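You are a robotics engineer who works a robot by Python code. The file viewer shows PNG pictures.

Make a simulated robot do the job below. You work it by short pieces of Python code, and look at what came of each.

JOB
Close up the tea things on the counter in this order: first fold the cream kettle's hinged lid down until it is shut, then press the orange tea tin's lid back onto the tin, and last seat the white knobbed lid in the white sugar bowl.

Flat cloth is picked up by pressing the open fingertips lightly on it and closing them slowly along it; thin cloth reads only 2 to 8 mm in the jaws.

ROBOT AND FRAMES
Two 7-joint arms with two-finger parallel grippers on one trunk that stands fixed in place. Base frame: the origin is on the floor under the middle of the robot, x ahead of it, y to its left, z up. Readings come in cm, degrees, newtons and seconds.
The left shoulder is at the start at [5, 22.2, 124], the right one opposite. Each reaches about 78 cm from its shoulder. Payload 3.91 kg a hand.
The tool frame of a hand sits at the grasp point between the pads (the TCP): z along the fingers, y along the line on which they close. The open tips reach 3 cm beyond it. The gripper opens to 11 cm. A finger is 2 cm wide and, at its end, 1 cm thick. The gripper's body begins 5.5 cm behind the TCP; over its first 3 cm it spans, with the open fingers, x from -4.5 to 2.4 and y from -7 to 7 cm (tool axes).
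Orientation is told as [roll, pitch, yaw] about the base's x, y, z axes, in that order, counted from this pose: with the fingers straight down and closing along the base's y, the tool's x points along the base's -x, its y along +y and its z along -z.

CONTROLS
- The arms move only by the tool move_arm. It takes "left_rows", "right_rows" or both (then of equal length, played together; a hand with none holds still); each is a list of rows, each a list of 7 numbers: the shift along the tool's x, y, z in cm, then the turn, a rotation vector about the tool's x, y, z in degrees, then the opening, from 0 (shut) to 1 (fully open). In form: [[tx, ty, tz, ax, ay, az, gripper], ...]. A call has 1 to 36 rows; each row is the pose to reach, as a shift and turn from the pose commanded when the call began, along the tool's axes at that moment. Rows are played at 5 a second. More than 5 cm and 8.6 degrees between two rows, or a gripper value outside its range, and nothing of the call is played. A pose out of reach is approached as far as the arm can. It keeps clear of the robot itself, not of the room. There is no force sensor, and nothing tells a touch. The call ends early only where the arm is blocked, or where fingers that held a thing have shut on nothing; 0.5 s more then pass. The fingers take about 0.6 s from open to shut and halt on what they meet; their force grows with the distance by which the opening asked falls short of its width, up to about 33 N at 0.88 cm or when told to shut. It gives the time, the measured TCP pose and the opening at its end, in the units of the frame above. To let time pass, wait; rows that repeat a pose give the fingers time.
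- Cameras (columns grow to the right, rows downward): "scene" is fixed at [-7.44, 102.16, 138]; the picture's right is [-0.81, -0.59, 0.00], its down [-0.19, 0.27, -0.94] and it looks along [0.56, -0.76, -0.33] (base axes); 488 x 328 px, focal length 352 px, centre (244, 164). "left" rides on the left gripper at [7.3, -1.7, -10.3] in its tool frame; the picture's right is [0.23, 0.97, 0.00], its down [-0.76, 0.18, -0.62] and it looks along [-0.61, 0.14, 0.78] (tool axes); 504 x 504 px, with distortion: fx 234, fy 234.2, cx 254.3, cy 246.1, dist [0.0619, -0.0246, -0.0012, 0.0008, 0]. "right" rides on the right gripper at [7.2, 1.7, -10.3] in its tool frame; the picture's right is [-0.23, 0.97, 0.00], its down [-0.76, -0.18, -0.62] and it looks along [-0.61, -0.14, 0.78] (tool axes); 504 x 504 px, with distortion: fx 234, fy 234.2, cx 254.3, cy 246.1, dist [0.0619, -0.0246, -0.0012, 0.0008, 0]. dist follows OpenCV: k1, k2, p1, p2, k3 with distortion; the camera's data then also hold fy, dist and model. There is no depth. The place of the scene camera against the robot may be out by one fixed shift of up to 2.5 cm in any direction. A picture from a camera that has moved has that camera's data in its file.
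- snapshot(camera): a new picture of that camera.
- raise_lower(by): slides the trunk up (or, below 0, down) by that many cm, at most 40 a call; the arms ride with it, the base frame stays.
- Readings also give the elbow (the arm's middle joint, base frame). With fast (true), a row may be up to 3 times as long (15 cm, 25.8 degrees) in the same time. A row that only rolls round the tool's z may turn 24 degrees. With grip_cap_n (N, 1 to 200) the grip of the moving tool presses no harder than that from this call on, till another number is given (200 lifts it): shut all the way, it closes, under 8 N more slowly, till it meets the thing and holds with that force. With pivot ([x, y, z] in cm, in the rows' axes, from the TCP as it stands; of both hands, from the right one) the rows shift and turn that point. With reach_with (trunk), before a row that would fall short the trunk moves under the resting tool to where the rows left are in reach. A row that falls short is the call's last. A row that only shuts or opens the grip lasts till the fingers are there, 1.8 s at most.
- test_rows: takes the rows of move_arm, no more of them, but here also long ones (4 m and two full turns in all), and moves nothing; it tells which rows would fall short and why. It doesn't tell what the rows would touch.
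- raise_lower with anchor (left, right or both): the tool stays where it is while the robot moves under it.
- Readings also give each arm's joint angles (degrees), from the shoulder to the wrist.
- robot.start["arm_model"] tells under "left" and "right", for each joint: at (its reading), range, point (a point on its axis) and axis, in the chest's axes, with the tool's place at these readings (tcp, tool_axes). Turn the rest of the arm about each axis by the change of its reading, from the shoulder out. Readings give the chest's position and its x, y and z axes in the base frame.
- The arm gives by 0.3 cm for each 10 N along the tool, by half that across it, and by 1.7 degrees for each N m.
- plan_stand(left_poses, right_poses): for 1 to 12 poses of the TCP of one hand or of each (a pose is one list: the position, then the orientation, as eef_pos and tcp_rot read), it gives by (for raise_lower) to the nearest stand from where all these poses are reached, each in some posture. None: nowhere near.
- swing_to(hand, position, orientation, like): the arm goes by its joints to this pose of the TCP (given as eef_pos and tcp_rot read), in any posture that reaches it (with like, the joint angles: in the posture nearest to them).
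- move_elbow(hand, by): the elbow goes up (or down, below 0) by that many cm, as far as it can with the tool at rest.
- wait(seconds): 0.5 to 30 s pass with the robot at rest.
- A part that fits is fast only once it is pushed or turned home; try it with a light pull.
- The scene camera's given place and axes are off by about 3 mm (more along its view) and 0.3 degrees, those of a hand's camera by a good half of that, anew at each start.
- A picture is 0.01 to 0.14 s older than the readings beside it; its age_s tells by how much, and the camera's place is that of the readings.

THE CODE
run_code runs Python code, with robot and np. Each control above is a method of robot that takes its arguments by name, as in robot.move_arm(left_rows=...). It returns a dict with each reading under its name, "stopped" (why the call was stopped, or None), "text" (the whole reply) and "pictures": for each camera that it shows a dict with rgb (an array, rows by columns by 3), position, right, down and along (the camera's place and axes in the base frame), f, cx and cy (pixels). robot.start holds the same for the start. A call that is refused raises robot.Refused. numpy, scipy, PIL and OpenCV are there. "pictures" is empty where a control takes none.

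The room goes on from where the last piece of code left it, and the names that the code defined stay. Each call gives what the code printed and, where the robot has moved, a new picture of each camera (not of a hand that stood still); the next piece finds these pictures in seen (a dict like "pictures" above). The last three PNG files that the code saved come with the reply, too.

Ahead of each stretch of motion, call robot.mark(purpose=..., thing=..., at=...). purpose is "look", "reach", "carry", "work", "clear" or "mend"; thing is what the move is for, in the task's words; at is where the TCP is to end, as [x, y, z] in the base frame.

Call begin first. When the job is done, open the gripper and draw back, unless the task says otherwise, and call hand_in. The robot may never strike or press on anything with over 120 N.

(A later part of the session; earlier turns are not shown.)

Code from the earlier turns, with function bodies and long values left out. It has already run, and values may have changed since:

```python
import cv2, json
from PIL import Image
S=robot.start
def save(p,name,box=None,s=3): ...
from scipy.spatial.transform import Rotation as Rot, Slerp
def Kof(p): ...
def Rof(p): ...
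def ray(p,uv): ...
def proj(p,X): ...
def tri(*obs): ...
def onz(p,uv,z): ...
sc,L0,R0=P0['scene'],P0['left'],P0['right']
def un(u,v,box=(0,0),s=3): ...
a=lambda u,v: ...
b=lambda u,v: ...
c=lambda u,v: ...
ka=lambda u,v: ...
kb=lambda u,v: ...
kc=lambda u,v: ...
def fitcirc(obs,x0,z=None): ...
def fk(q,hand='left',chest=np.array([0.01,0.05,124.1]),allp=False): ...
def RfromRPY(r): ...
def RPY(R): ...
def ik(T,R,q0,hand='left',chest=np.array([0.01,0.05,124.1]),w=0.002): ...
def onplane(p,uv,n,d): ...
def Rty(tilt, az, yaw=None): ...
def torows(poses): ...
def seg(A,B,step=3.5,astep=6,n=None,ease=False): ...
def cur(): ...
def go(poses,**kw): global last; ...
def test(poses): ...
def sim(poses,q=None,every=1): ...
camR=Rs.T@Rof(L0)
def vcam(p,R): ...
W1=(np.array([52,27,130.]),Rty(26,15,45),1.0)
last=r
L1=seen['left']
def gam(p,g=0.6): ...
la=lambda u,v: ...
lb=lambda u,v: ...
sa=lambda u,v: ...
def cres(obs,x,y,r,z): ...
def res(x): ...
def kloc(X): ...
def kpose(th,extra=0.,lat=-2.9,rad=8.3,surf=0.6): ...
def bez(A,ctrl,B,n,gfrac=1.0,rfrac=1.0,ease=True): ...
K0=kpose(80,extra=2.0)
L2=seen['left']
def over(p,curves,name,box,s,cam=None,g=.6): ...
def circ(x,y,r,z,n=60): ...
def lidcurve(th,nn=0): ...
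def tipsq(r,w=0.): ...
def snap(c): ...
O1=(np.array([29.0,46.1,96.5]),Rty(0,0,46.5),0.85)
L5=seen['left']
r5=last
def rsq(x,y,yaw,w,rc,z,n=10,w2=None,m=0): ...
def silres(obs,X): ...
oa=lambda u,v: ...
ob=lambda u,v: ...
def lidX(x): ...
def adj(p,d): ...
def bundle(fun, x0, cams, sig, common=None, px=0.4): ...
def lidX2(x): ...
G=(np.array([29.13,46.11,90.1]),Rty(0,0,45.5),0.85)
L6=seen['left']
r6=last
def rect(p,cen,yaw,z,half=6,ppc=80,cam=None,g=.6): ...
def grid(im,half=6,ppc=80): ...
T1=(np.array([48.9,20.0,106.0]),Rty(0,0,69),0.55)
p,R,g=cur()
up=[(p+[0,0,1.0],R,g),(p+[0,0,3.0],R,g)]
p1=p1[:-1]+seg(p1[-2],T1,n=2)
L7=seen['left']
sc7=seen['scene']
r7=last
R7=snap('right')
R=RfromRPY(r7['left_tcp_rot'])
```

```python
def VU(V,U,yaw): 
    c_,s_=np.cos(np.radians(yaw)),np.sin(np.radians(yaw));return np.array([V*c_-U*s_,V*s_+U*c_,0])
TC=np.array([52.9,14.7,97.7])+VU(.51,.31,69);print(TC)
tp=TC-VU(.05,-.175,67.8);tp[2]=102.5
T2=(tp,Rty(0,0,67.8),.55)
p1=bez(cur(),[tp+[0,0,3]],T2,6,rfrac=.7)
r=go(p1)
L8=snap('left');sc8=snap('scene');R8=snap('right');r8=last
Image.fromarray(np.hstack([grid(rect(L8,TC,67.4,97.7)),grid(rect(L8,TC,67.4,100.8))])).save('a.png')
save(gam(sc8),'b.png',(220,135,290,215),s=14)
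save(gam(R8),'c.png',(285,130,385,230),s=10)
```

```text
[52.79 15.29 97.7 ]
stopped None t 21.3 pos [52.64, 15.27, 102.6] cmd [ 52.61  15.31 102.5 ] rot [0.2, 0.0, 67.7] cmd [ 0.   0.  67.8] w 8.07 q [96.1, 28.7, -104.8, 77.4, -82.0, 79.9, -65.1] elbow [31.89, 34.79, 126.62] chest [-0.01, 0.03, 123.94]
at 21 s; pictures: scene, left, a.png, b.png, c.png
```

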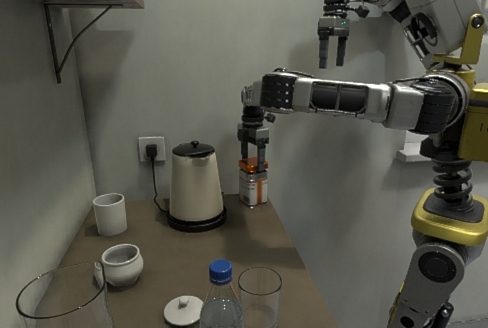

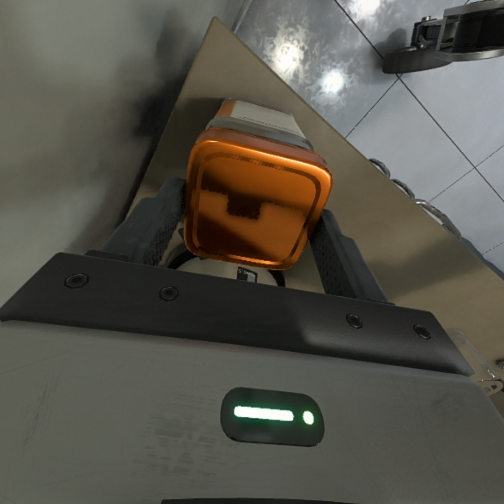

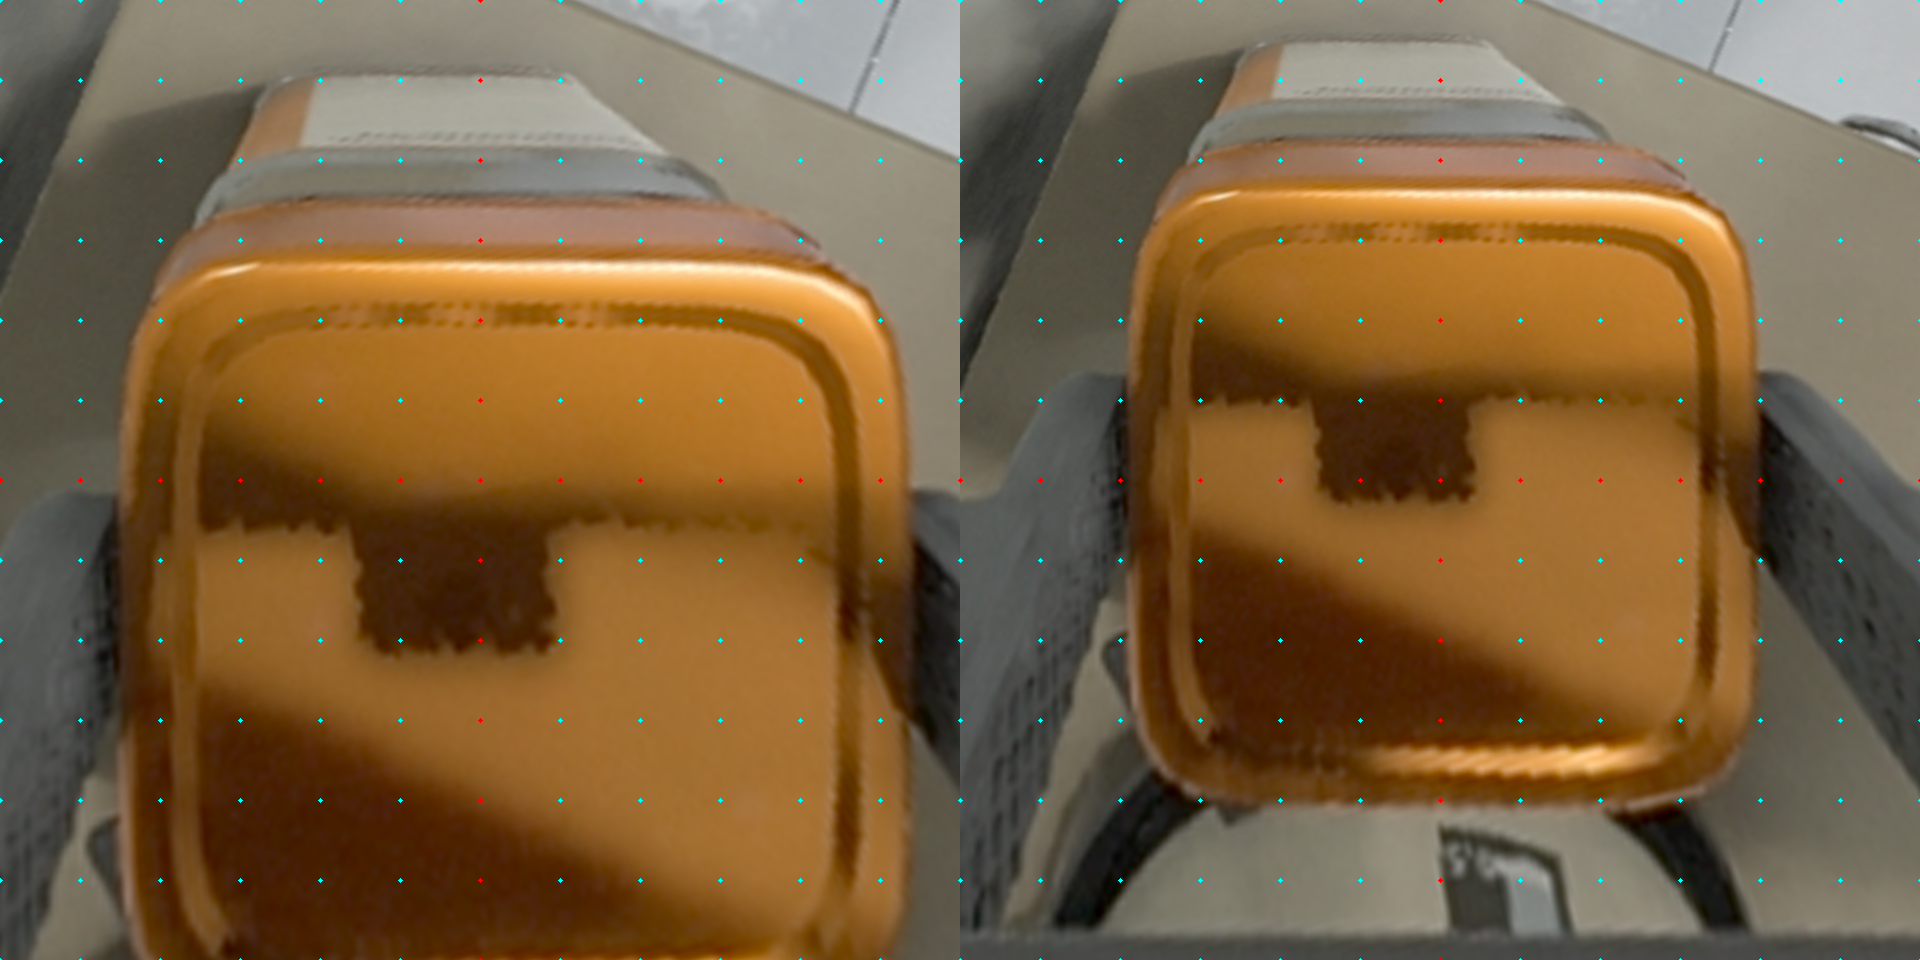

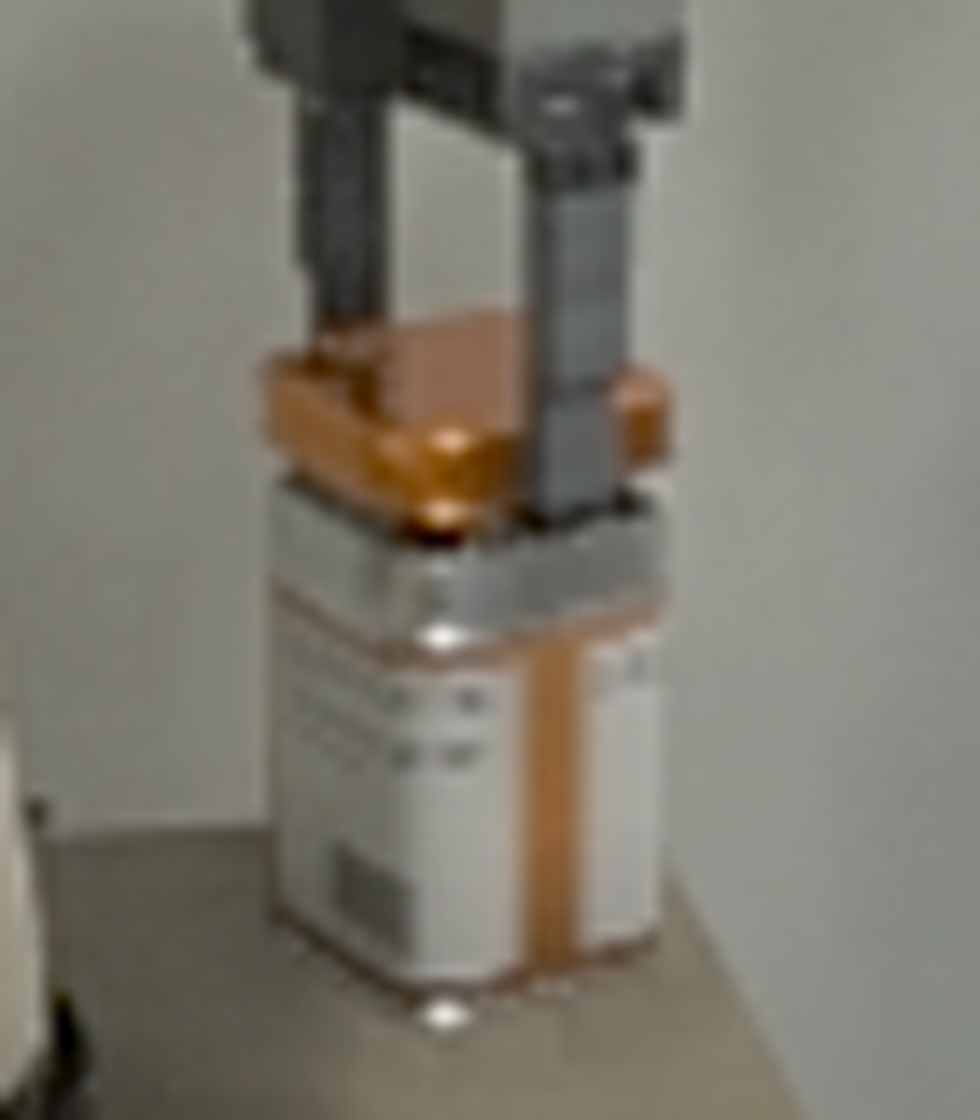

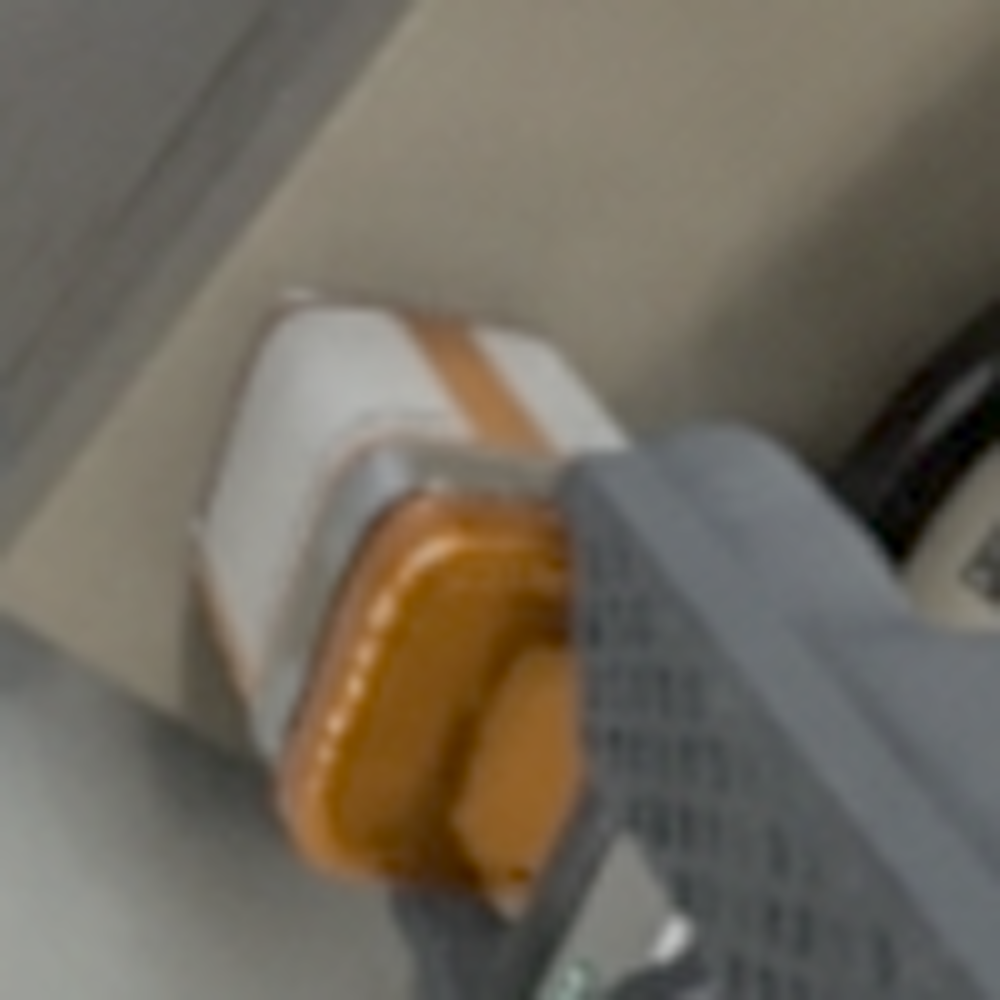

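```python
p,R,g=cur()
robot.mark(purpose='work',thing="orange tea tin's lid",at=[p[0],p[1],99.6])
r=go([(np.r_[p[:2],z],R,g) for z in (102.0,101.6,101.25,100.9)])
def tinlook():
    L=snap('left');s_=snap('scene');R_=snap('right')
    Image.fromarray(np.hstack([grid(rect(L,TC,67.4,97.7)),grid(rect(L,TC,67.4,L['position'][2]-11.95))])).save('a.png')
    save(gam(s_),'b.png',(220,135,290,215),s=14)
    save(gam(R_),'c.png',(285,130,385,230),s=10)
    return L,s_,R_
L9,sc9,R9=tinlook()
```

```text
stopped None t 22.3 pos [52.64, 15.28, 101.0] cmd [ 52.61  15.31 100.9 ] rot [0.2, 0.0, 67.7] cmd [ 0.   0.  67.8] w 8.07 q [94.5, 28.3, -105.3, 76.9, -83.0, 78.3, -65.1] elbow [31.9, 34.73, 125.33] chest [-0.02, 0.03, 123.94]
at 22 s; pictures: scene, left, a.png, b.png, c.png
```

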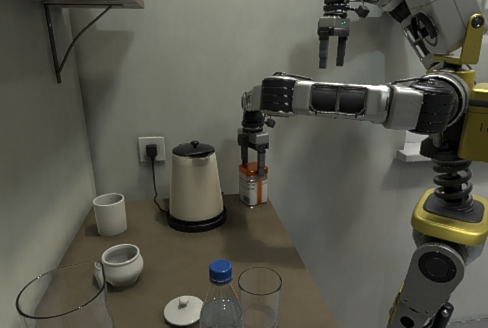

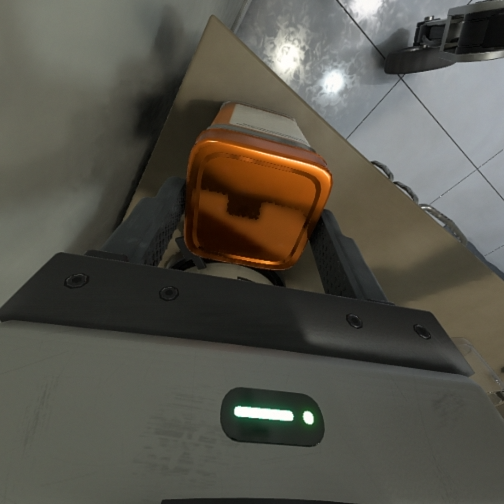

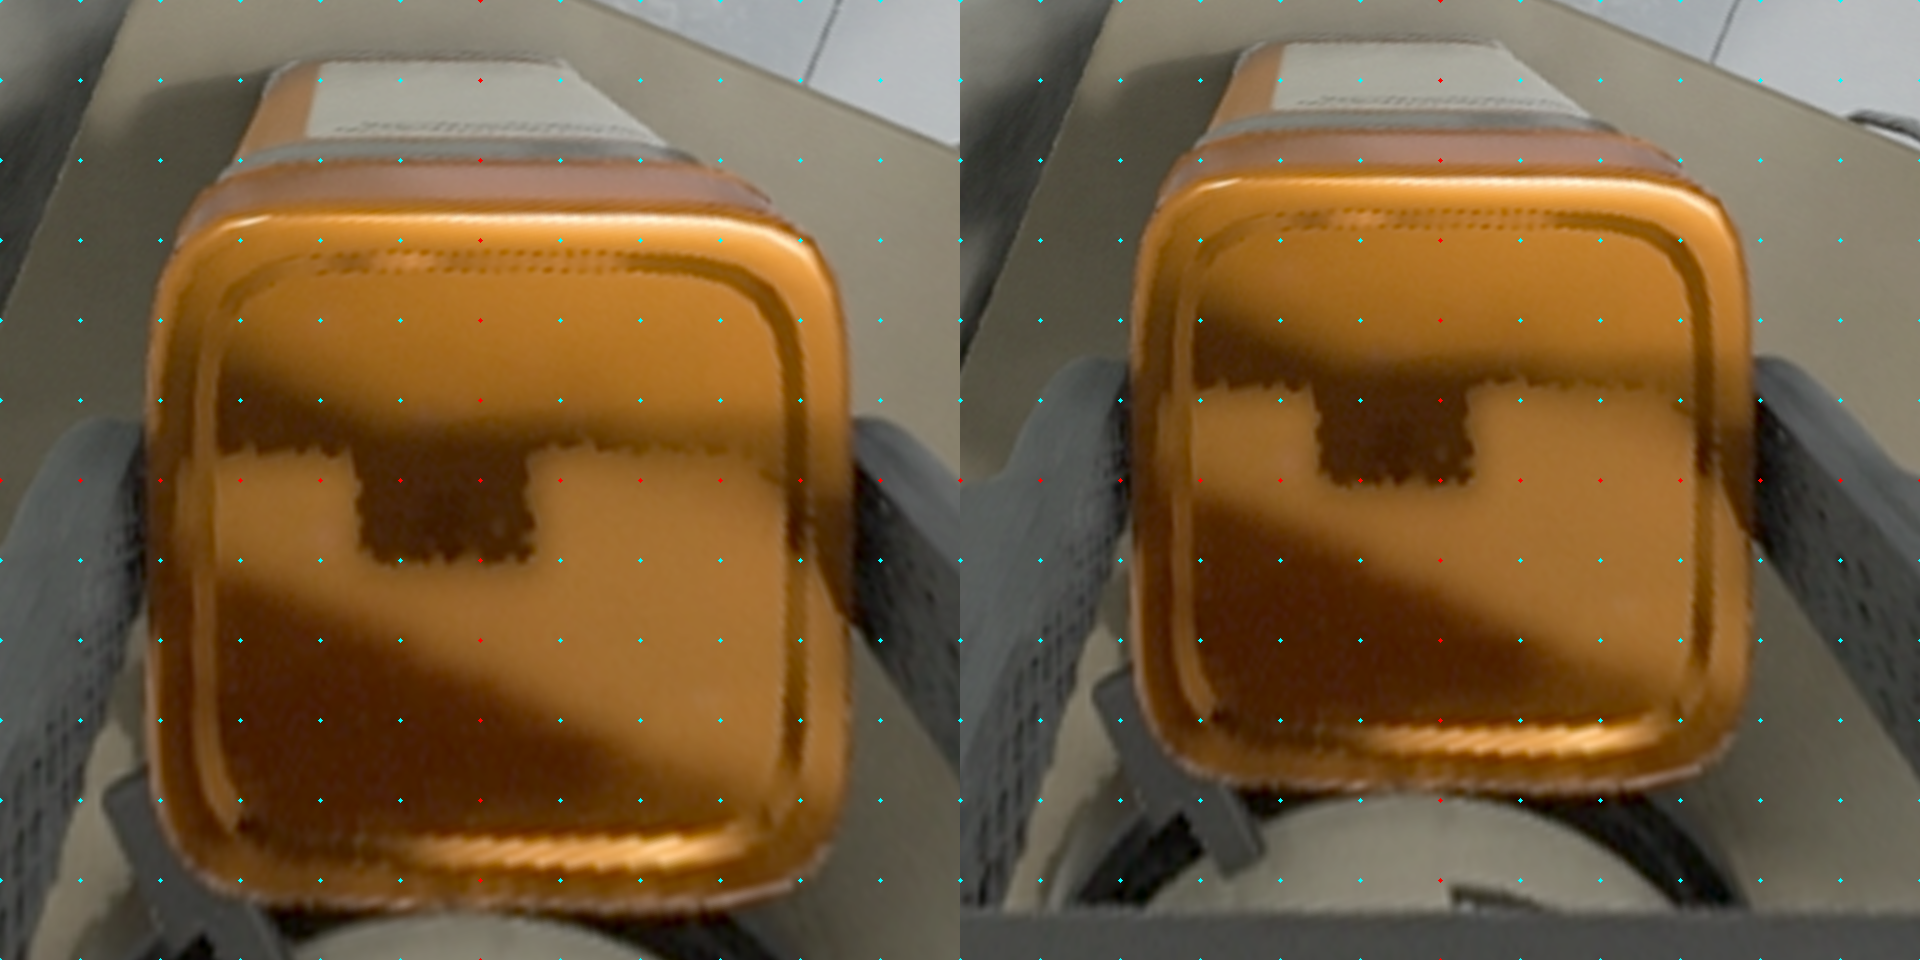

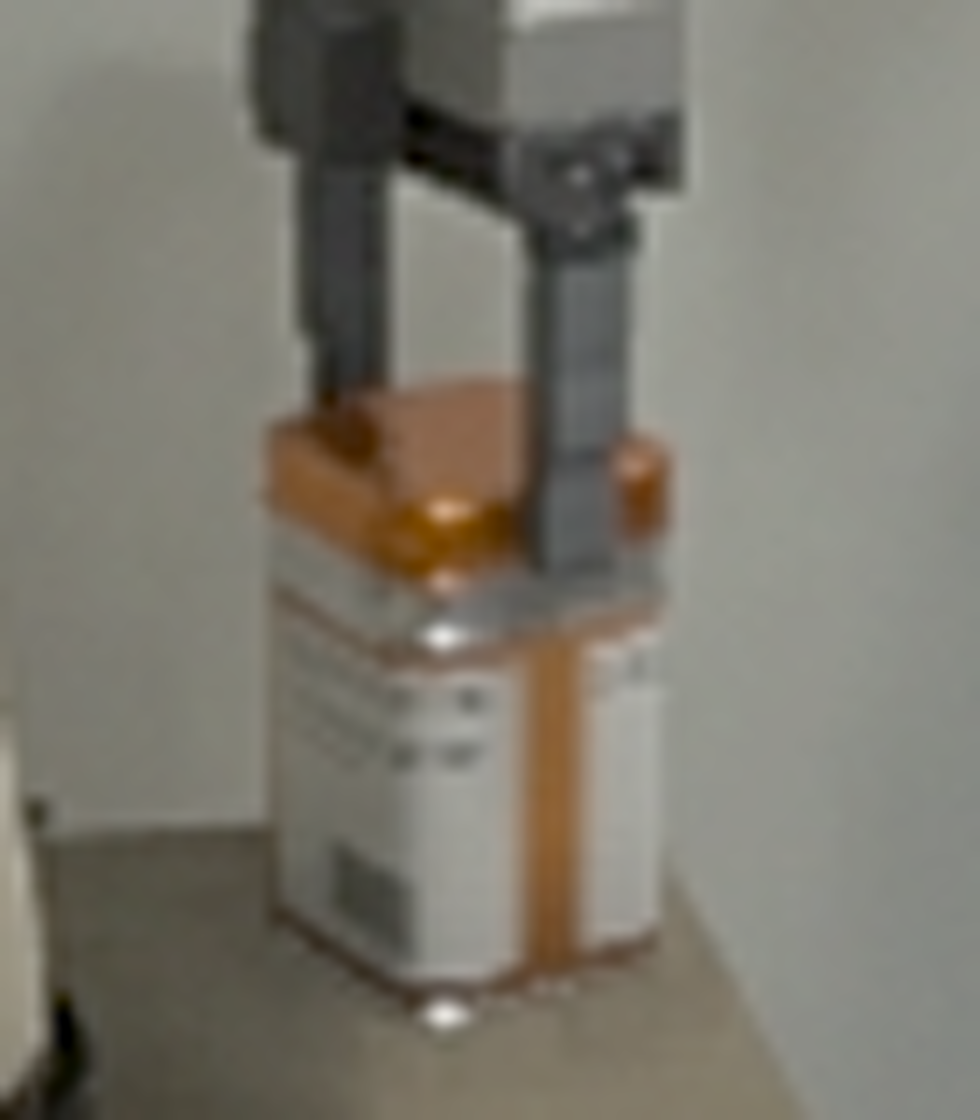

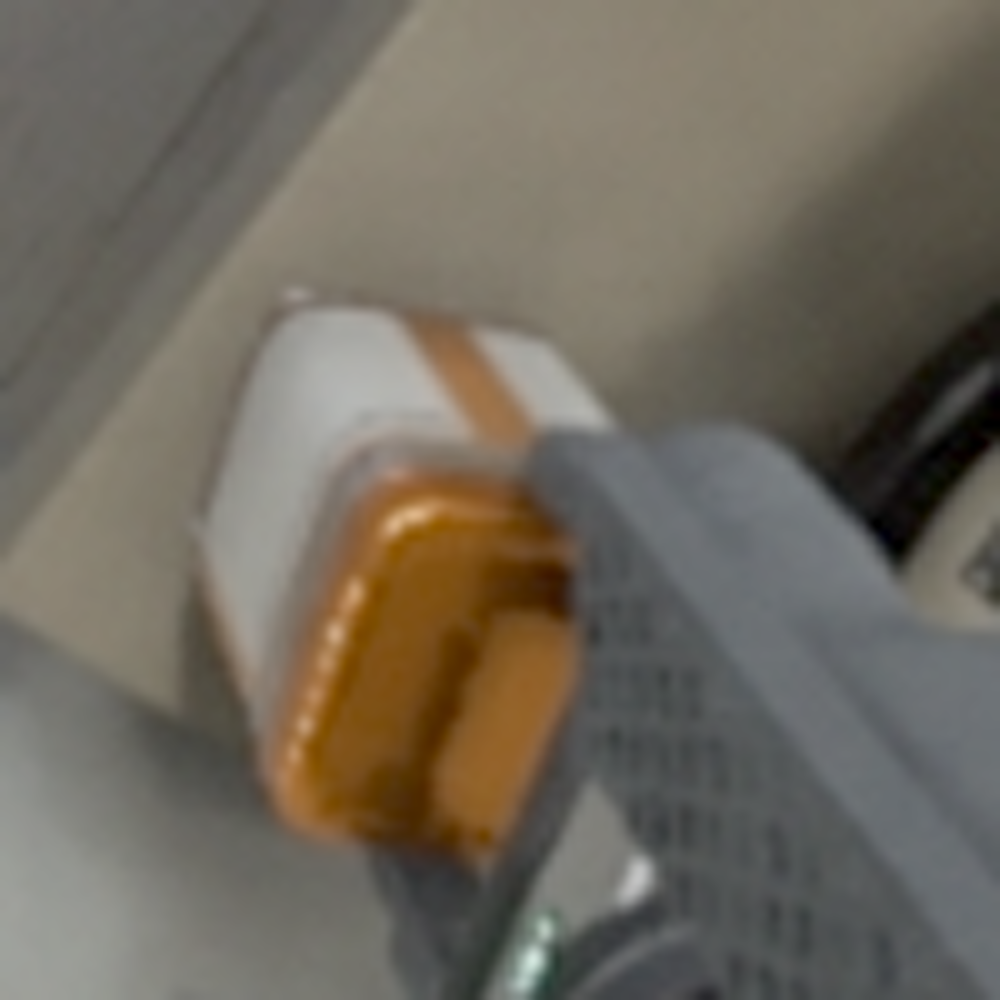

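```python
r=go([(np.r_[p[:2],z],R,g) for z in (100.5,100.1,99.8,99.55,99.35)])
L10,sc10,R10=tinlook()
```

```text
stopped None t 23.5 pos [52.62, 15.32, 100.07] cmd [52.61 15.31 99.35] rot [0.0, 0.0, 67.7] cmd [ 0.   0.  67.8] w 8.07 q [93.3, 28.2, -105.5, 76.4, -83.8, 77.2, -65.1] elbow [32.19, 34.74, 125.26] chest [-0.06, 0.11, 124.01]
at 24 s; pictures: scene, left, a.png, b.png, c.png
```

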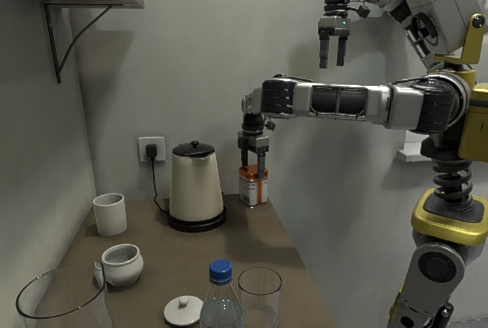

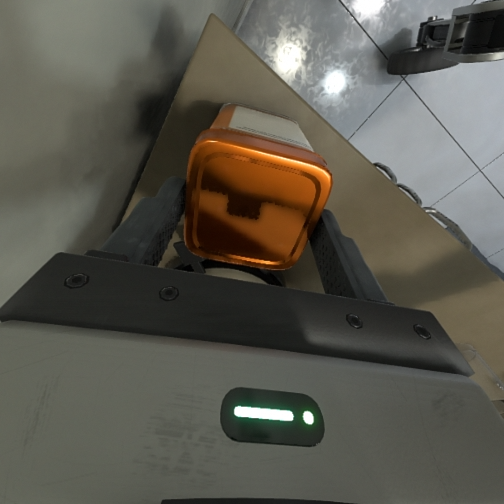

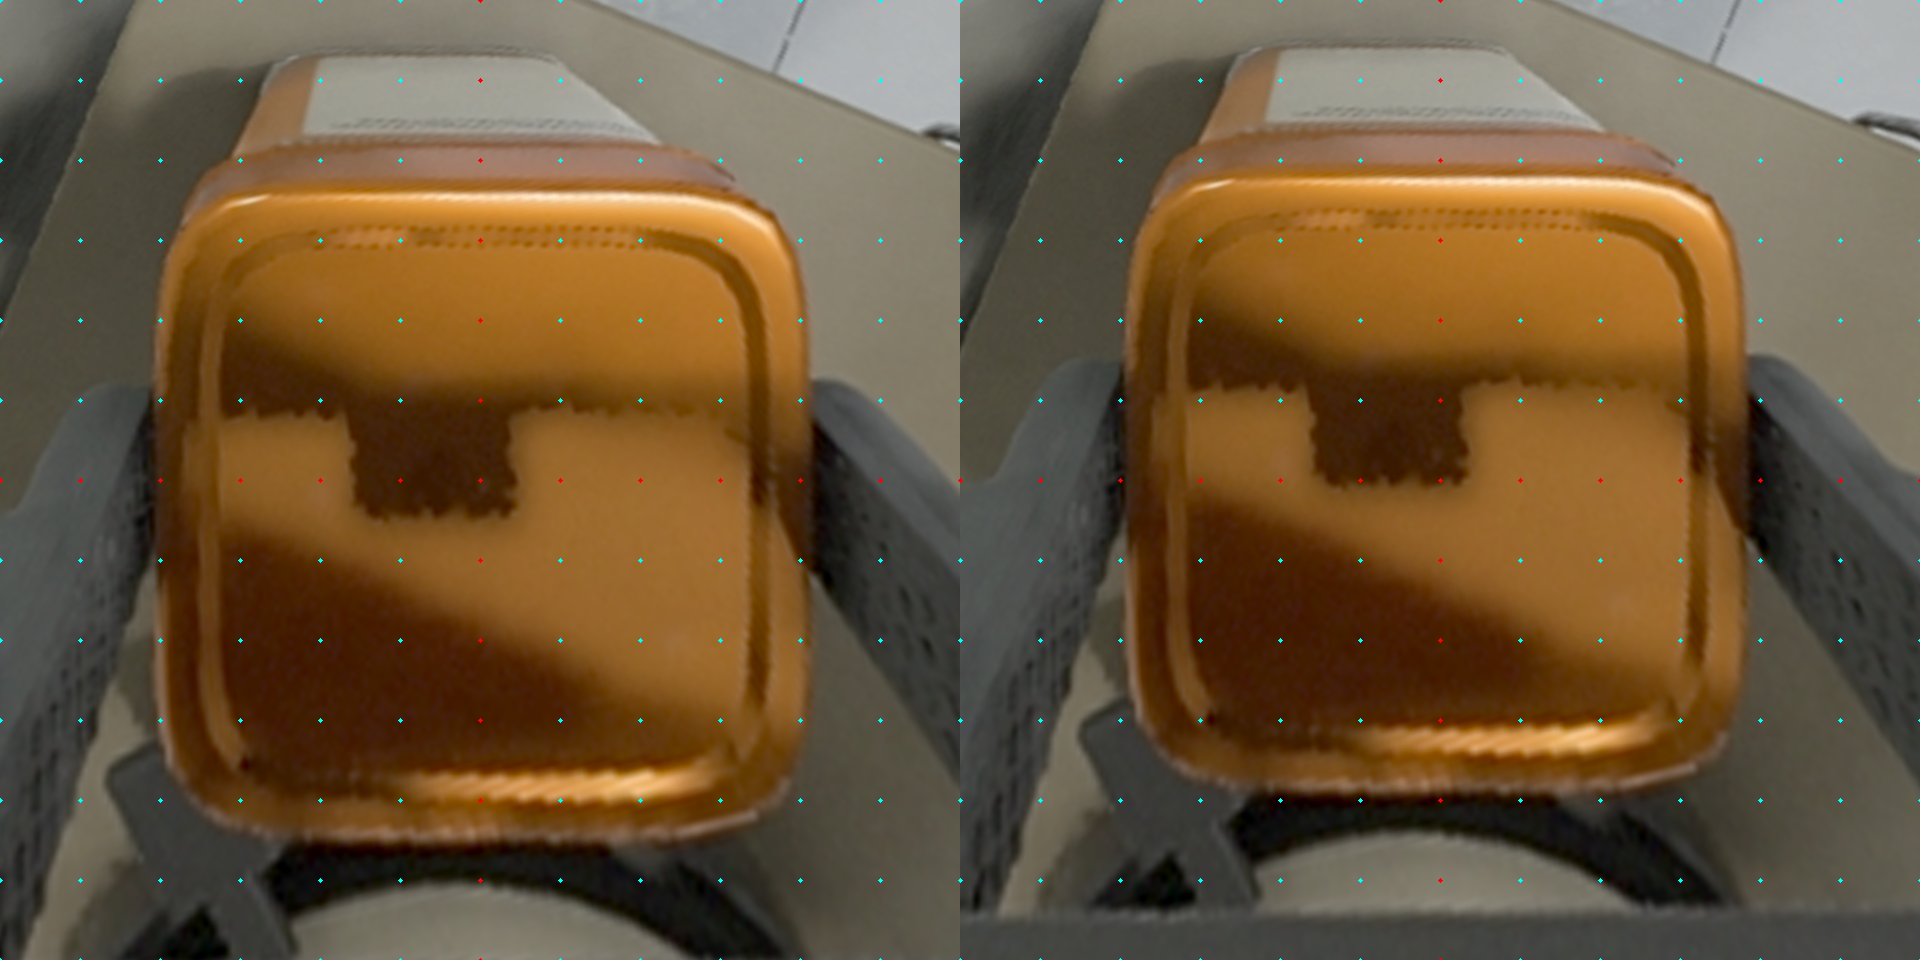

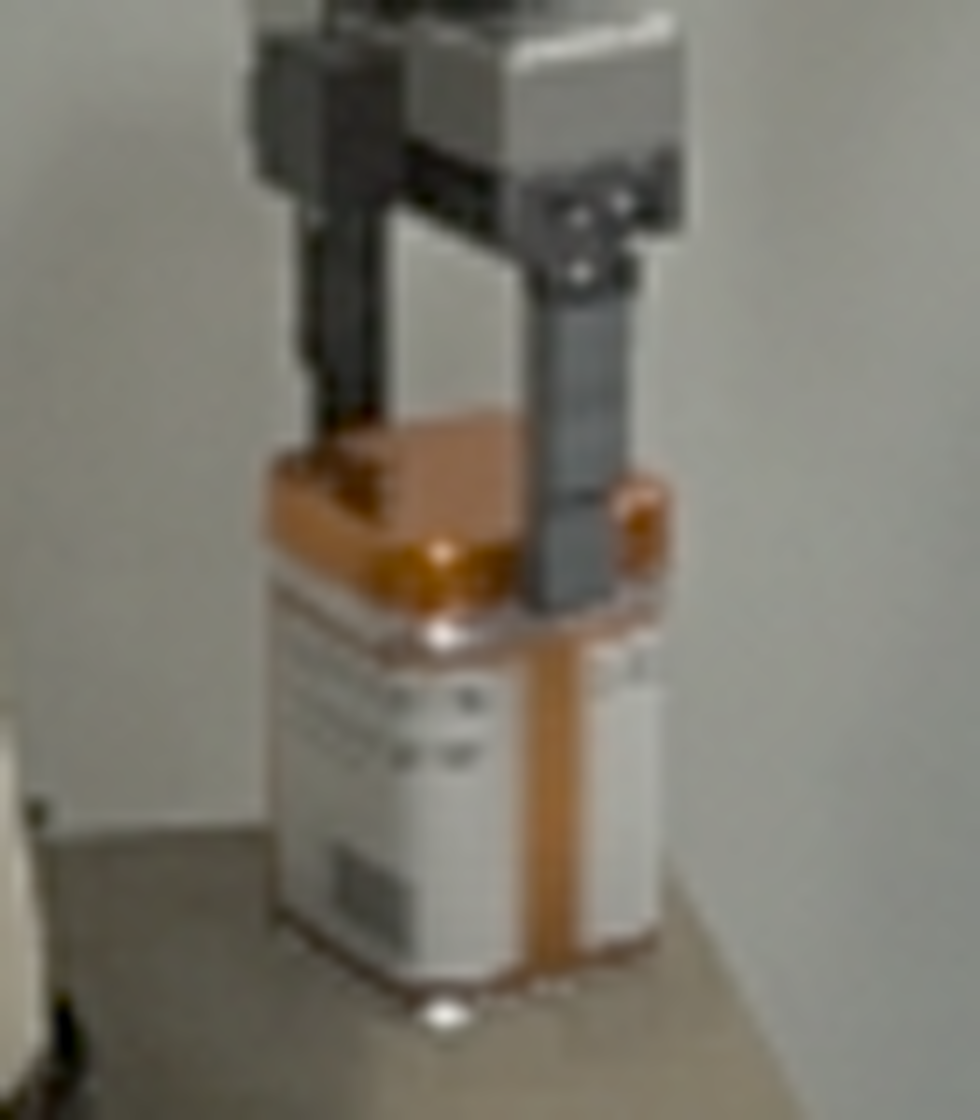

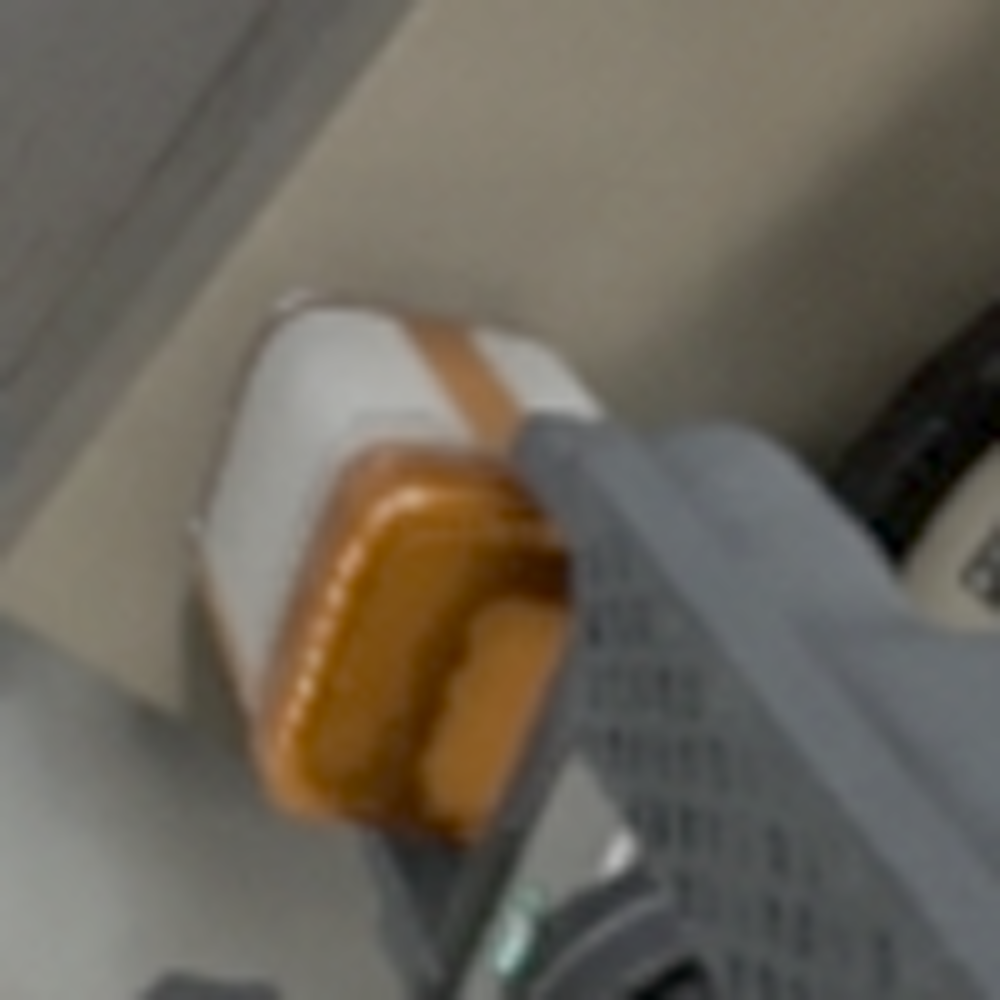

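```python
r=go([(np.r_[p[:2],z],R,g) for z in (99.1,98.85)])
L11,sc11,R11=tinlook()
```

```text
stopped None t 24.1 pos [52.63, 15.19, 99.91] cmd [52.61 15.31 98.85] rot [0.0, -0.1, 67.7] cmd [ 0.   0.  67.8] w 8.07 q [93.2, 28.0, -105.5, 76.1, -83.8, 77.2, -65.3] elbow [32.28, 34.63, 124.96] chest [-0.2, 0.03, 123.96]
at 24 s; pictures: scene, a.png, b.png, c.png
```

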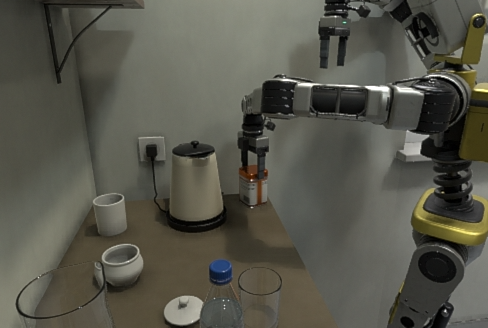

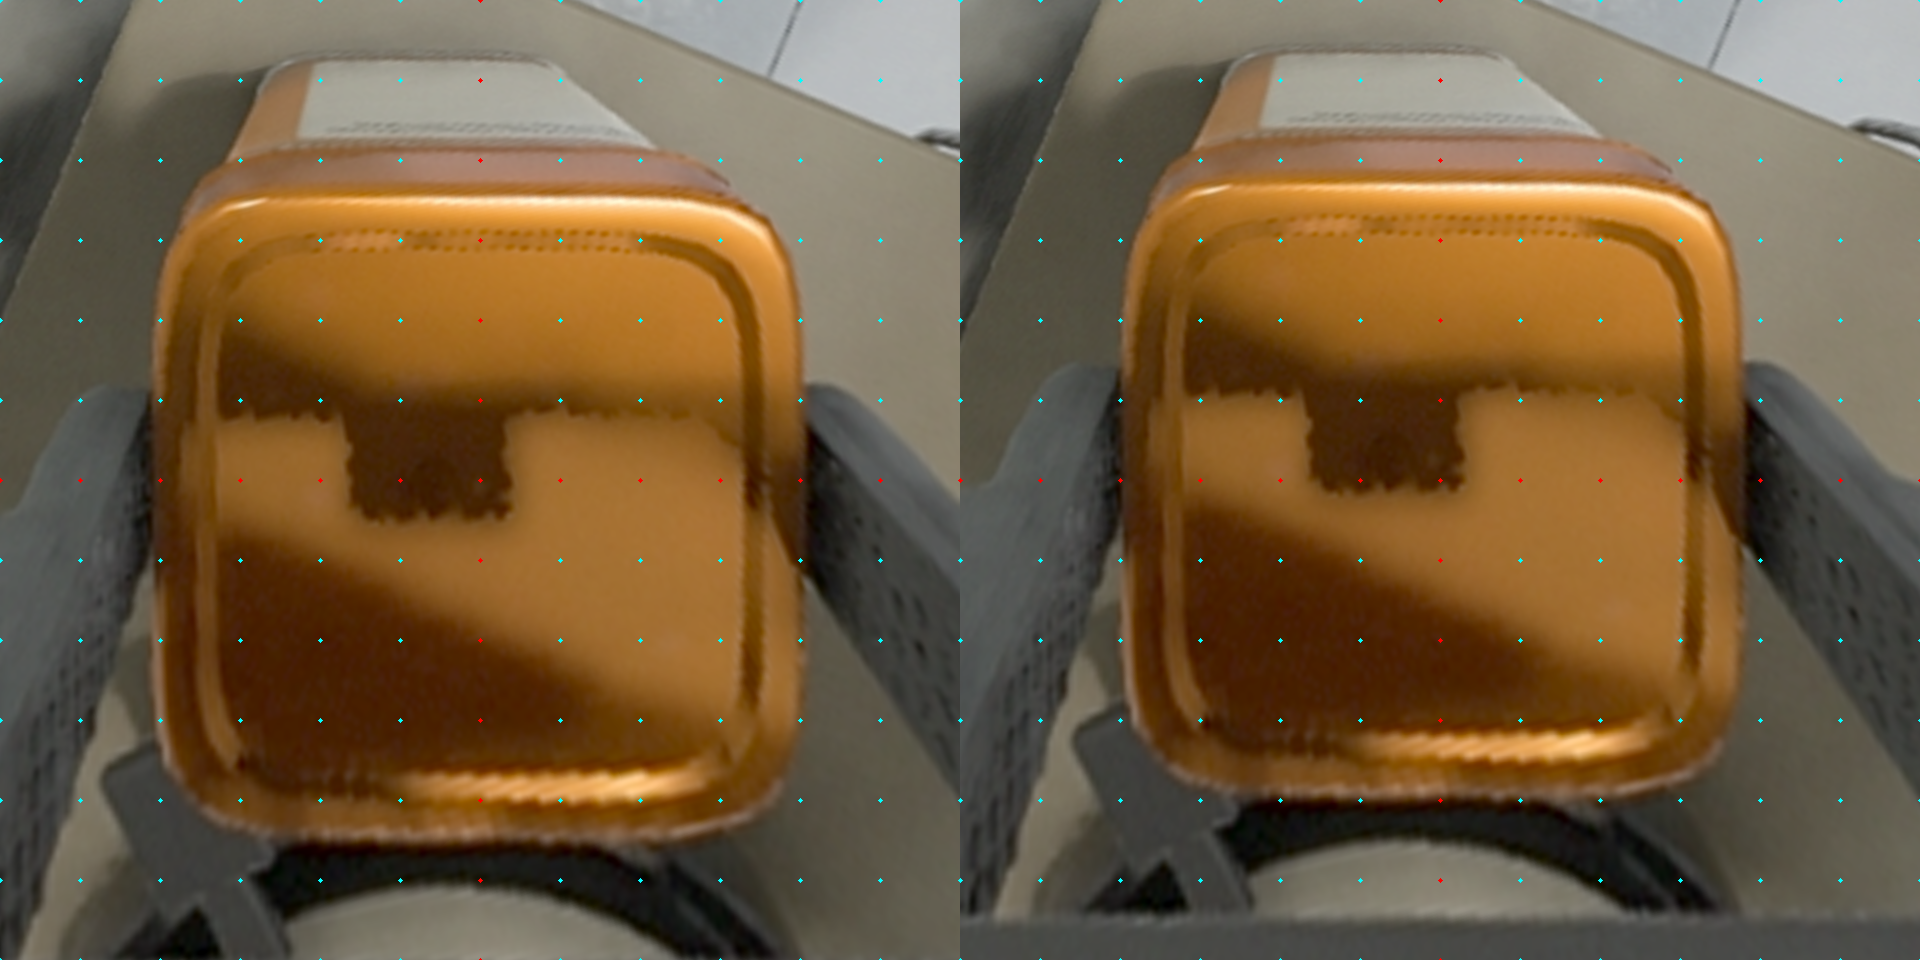

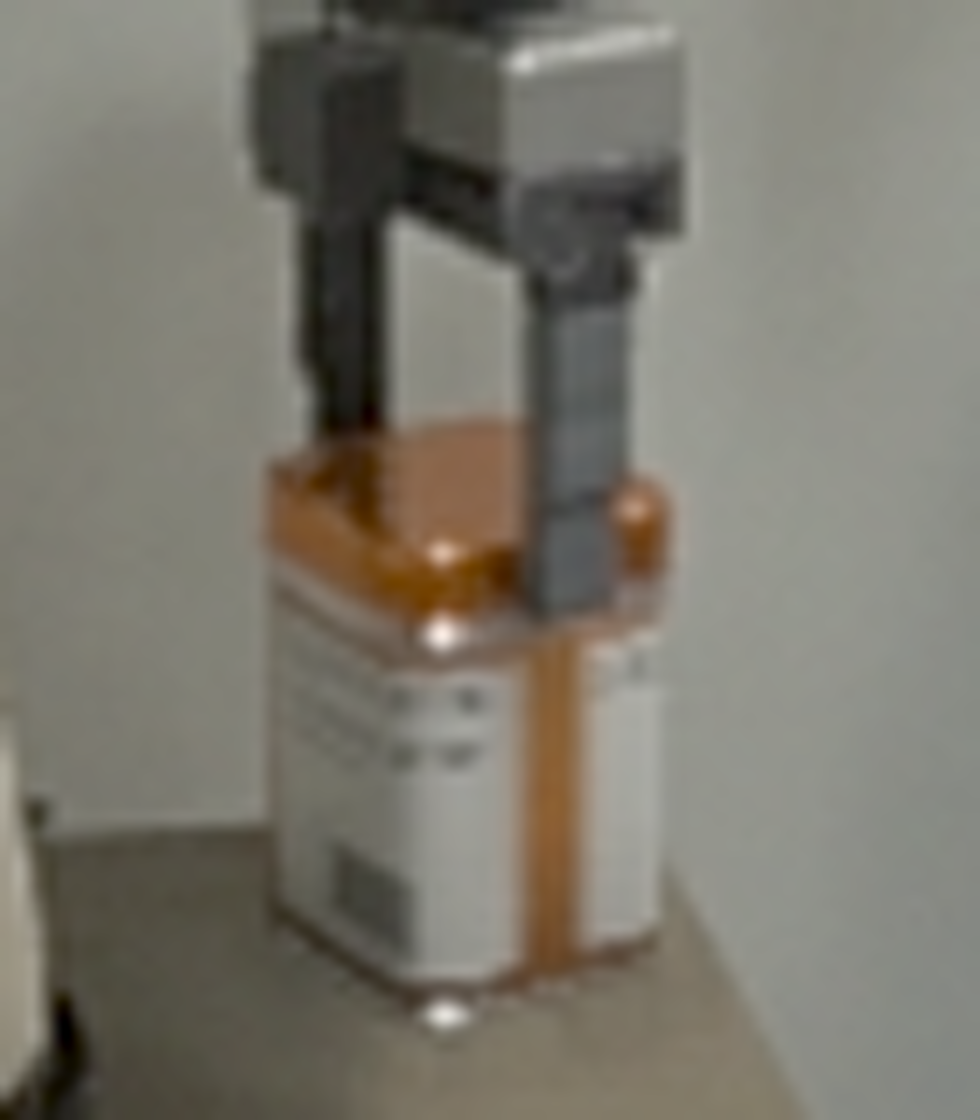

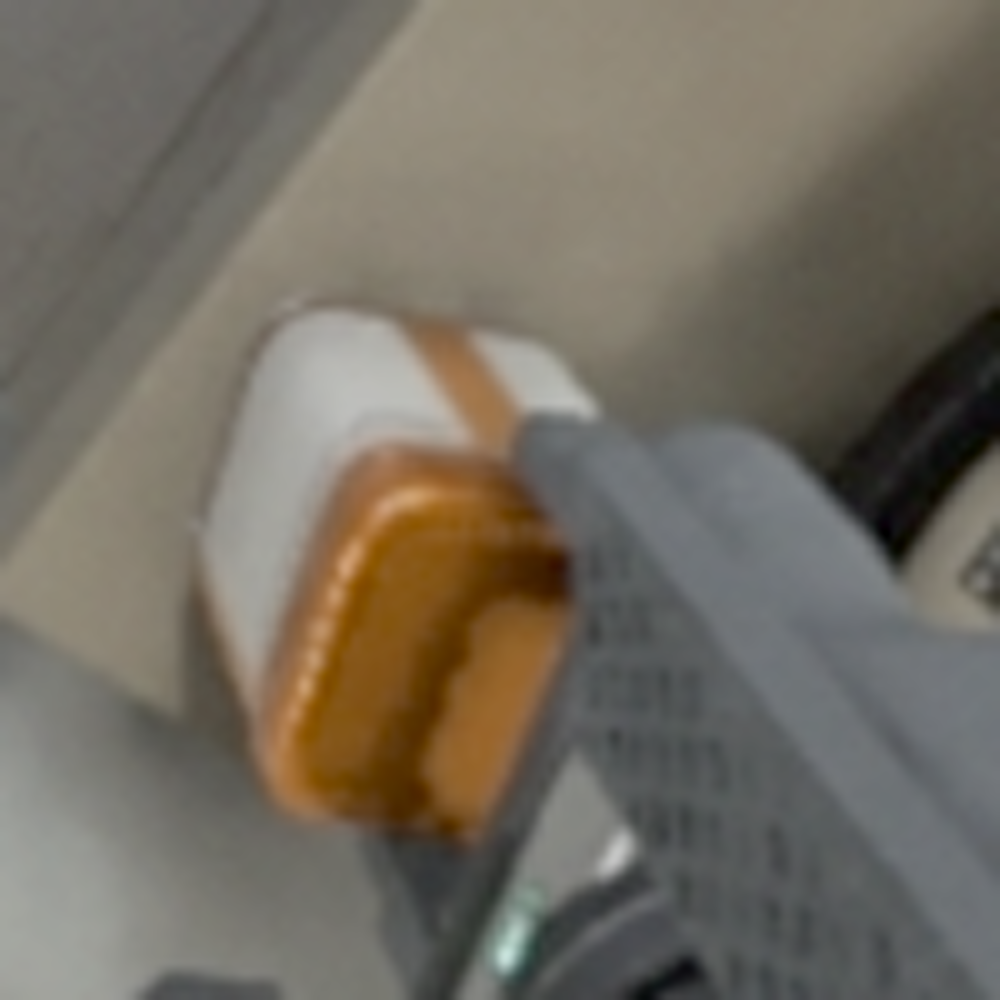

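```python
robot.mark(purpose='work',thing="orange tea tin's lid",at=[p[0],p[1],100.7])
r=go([(np.r_[p[:2],z],R,g) for z in (99.6,100.2,100.7)])
L12=snap('left');sc12=snap('scene')
def side(ps,box,s,name):
    x0,y0,x1,y1=box;Image.fromarray(np.hstack([cv2.resize(gam(q)[y0:y1,x0:x1],None,fx=s,fy=s,interpolation=cv2.INTER_CUBIC) for q in ps])).save(name)
side([sc11,sc12],(230,150,280,215),14,'a.png');side([L11,L12],(180,85,340,200),6,'b.png')
```

```text
stopped None t 25.1 pos [52.62, 15.42, 100.58] cmd [ 52.61  15.31 100.7 ] rot [0.2, 0.0, 67.7] cmd [ 0.   0.  67.8] w 8.07 q [94.0, 28.5, -105.1, 76.9, -83.4, 78.1, -65.0] elbow [31.99, 34.81, 125.38] chest [0.16, 0.03, 123.98]
at 25 s; pictures: scene, left, a.png, b.png
```

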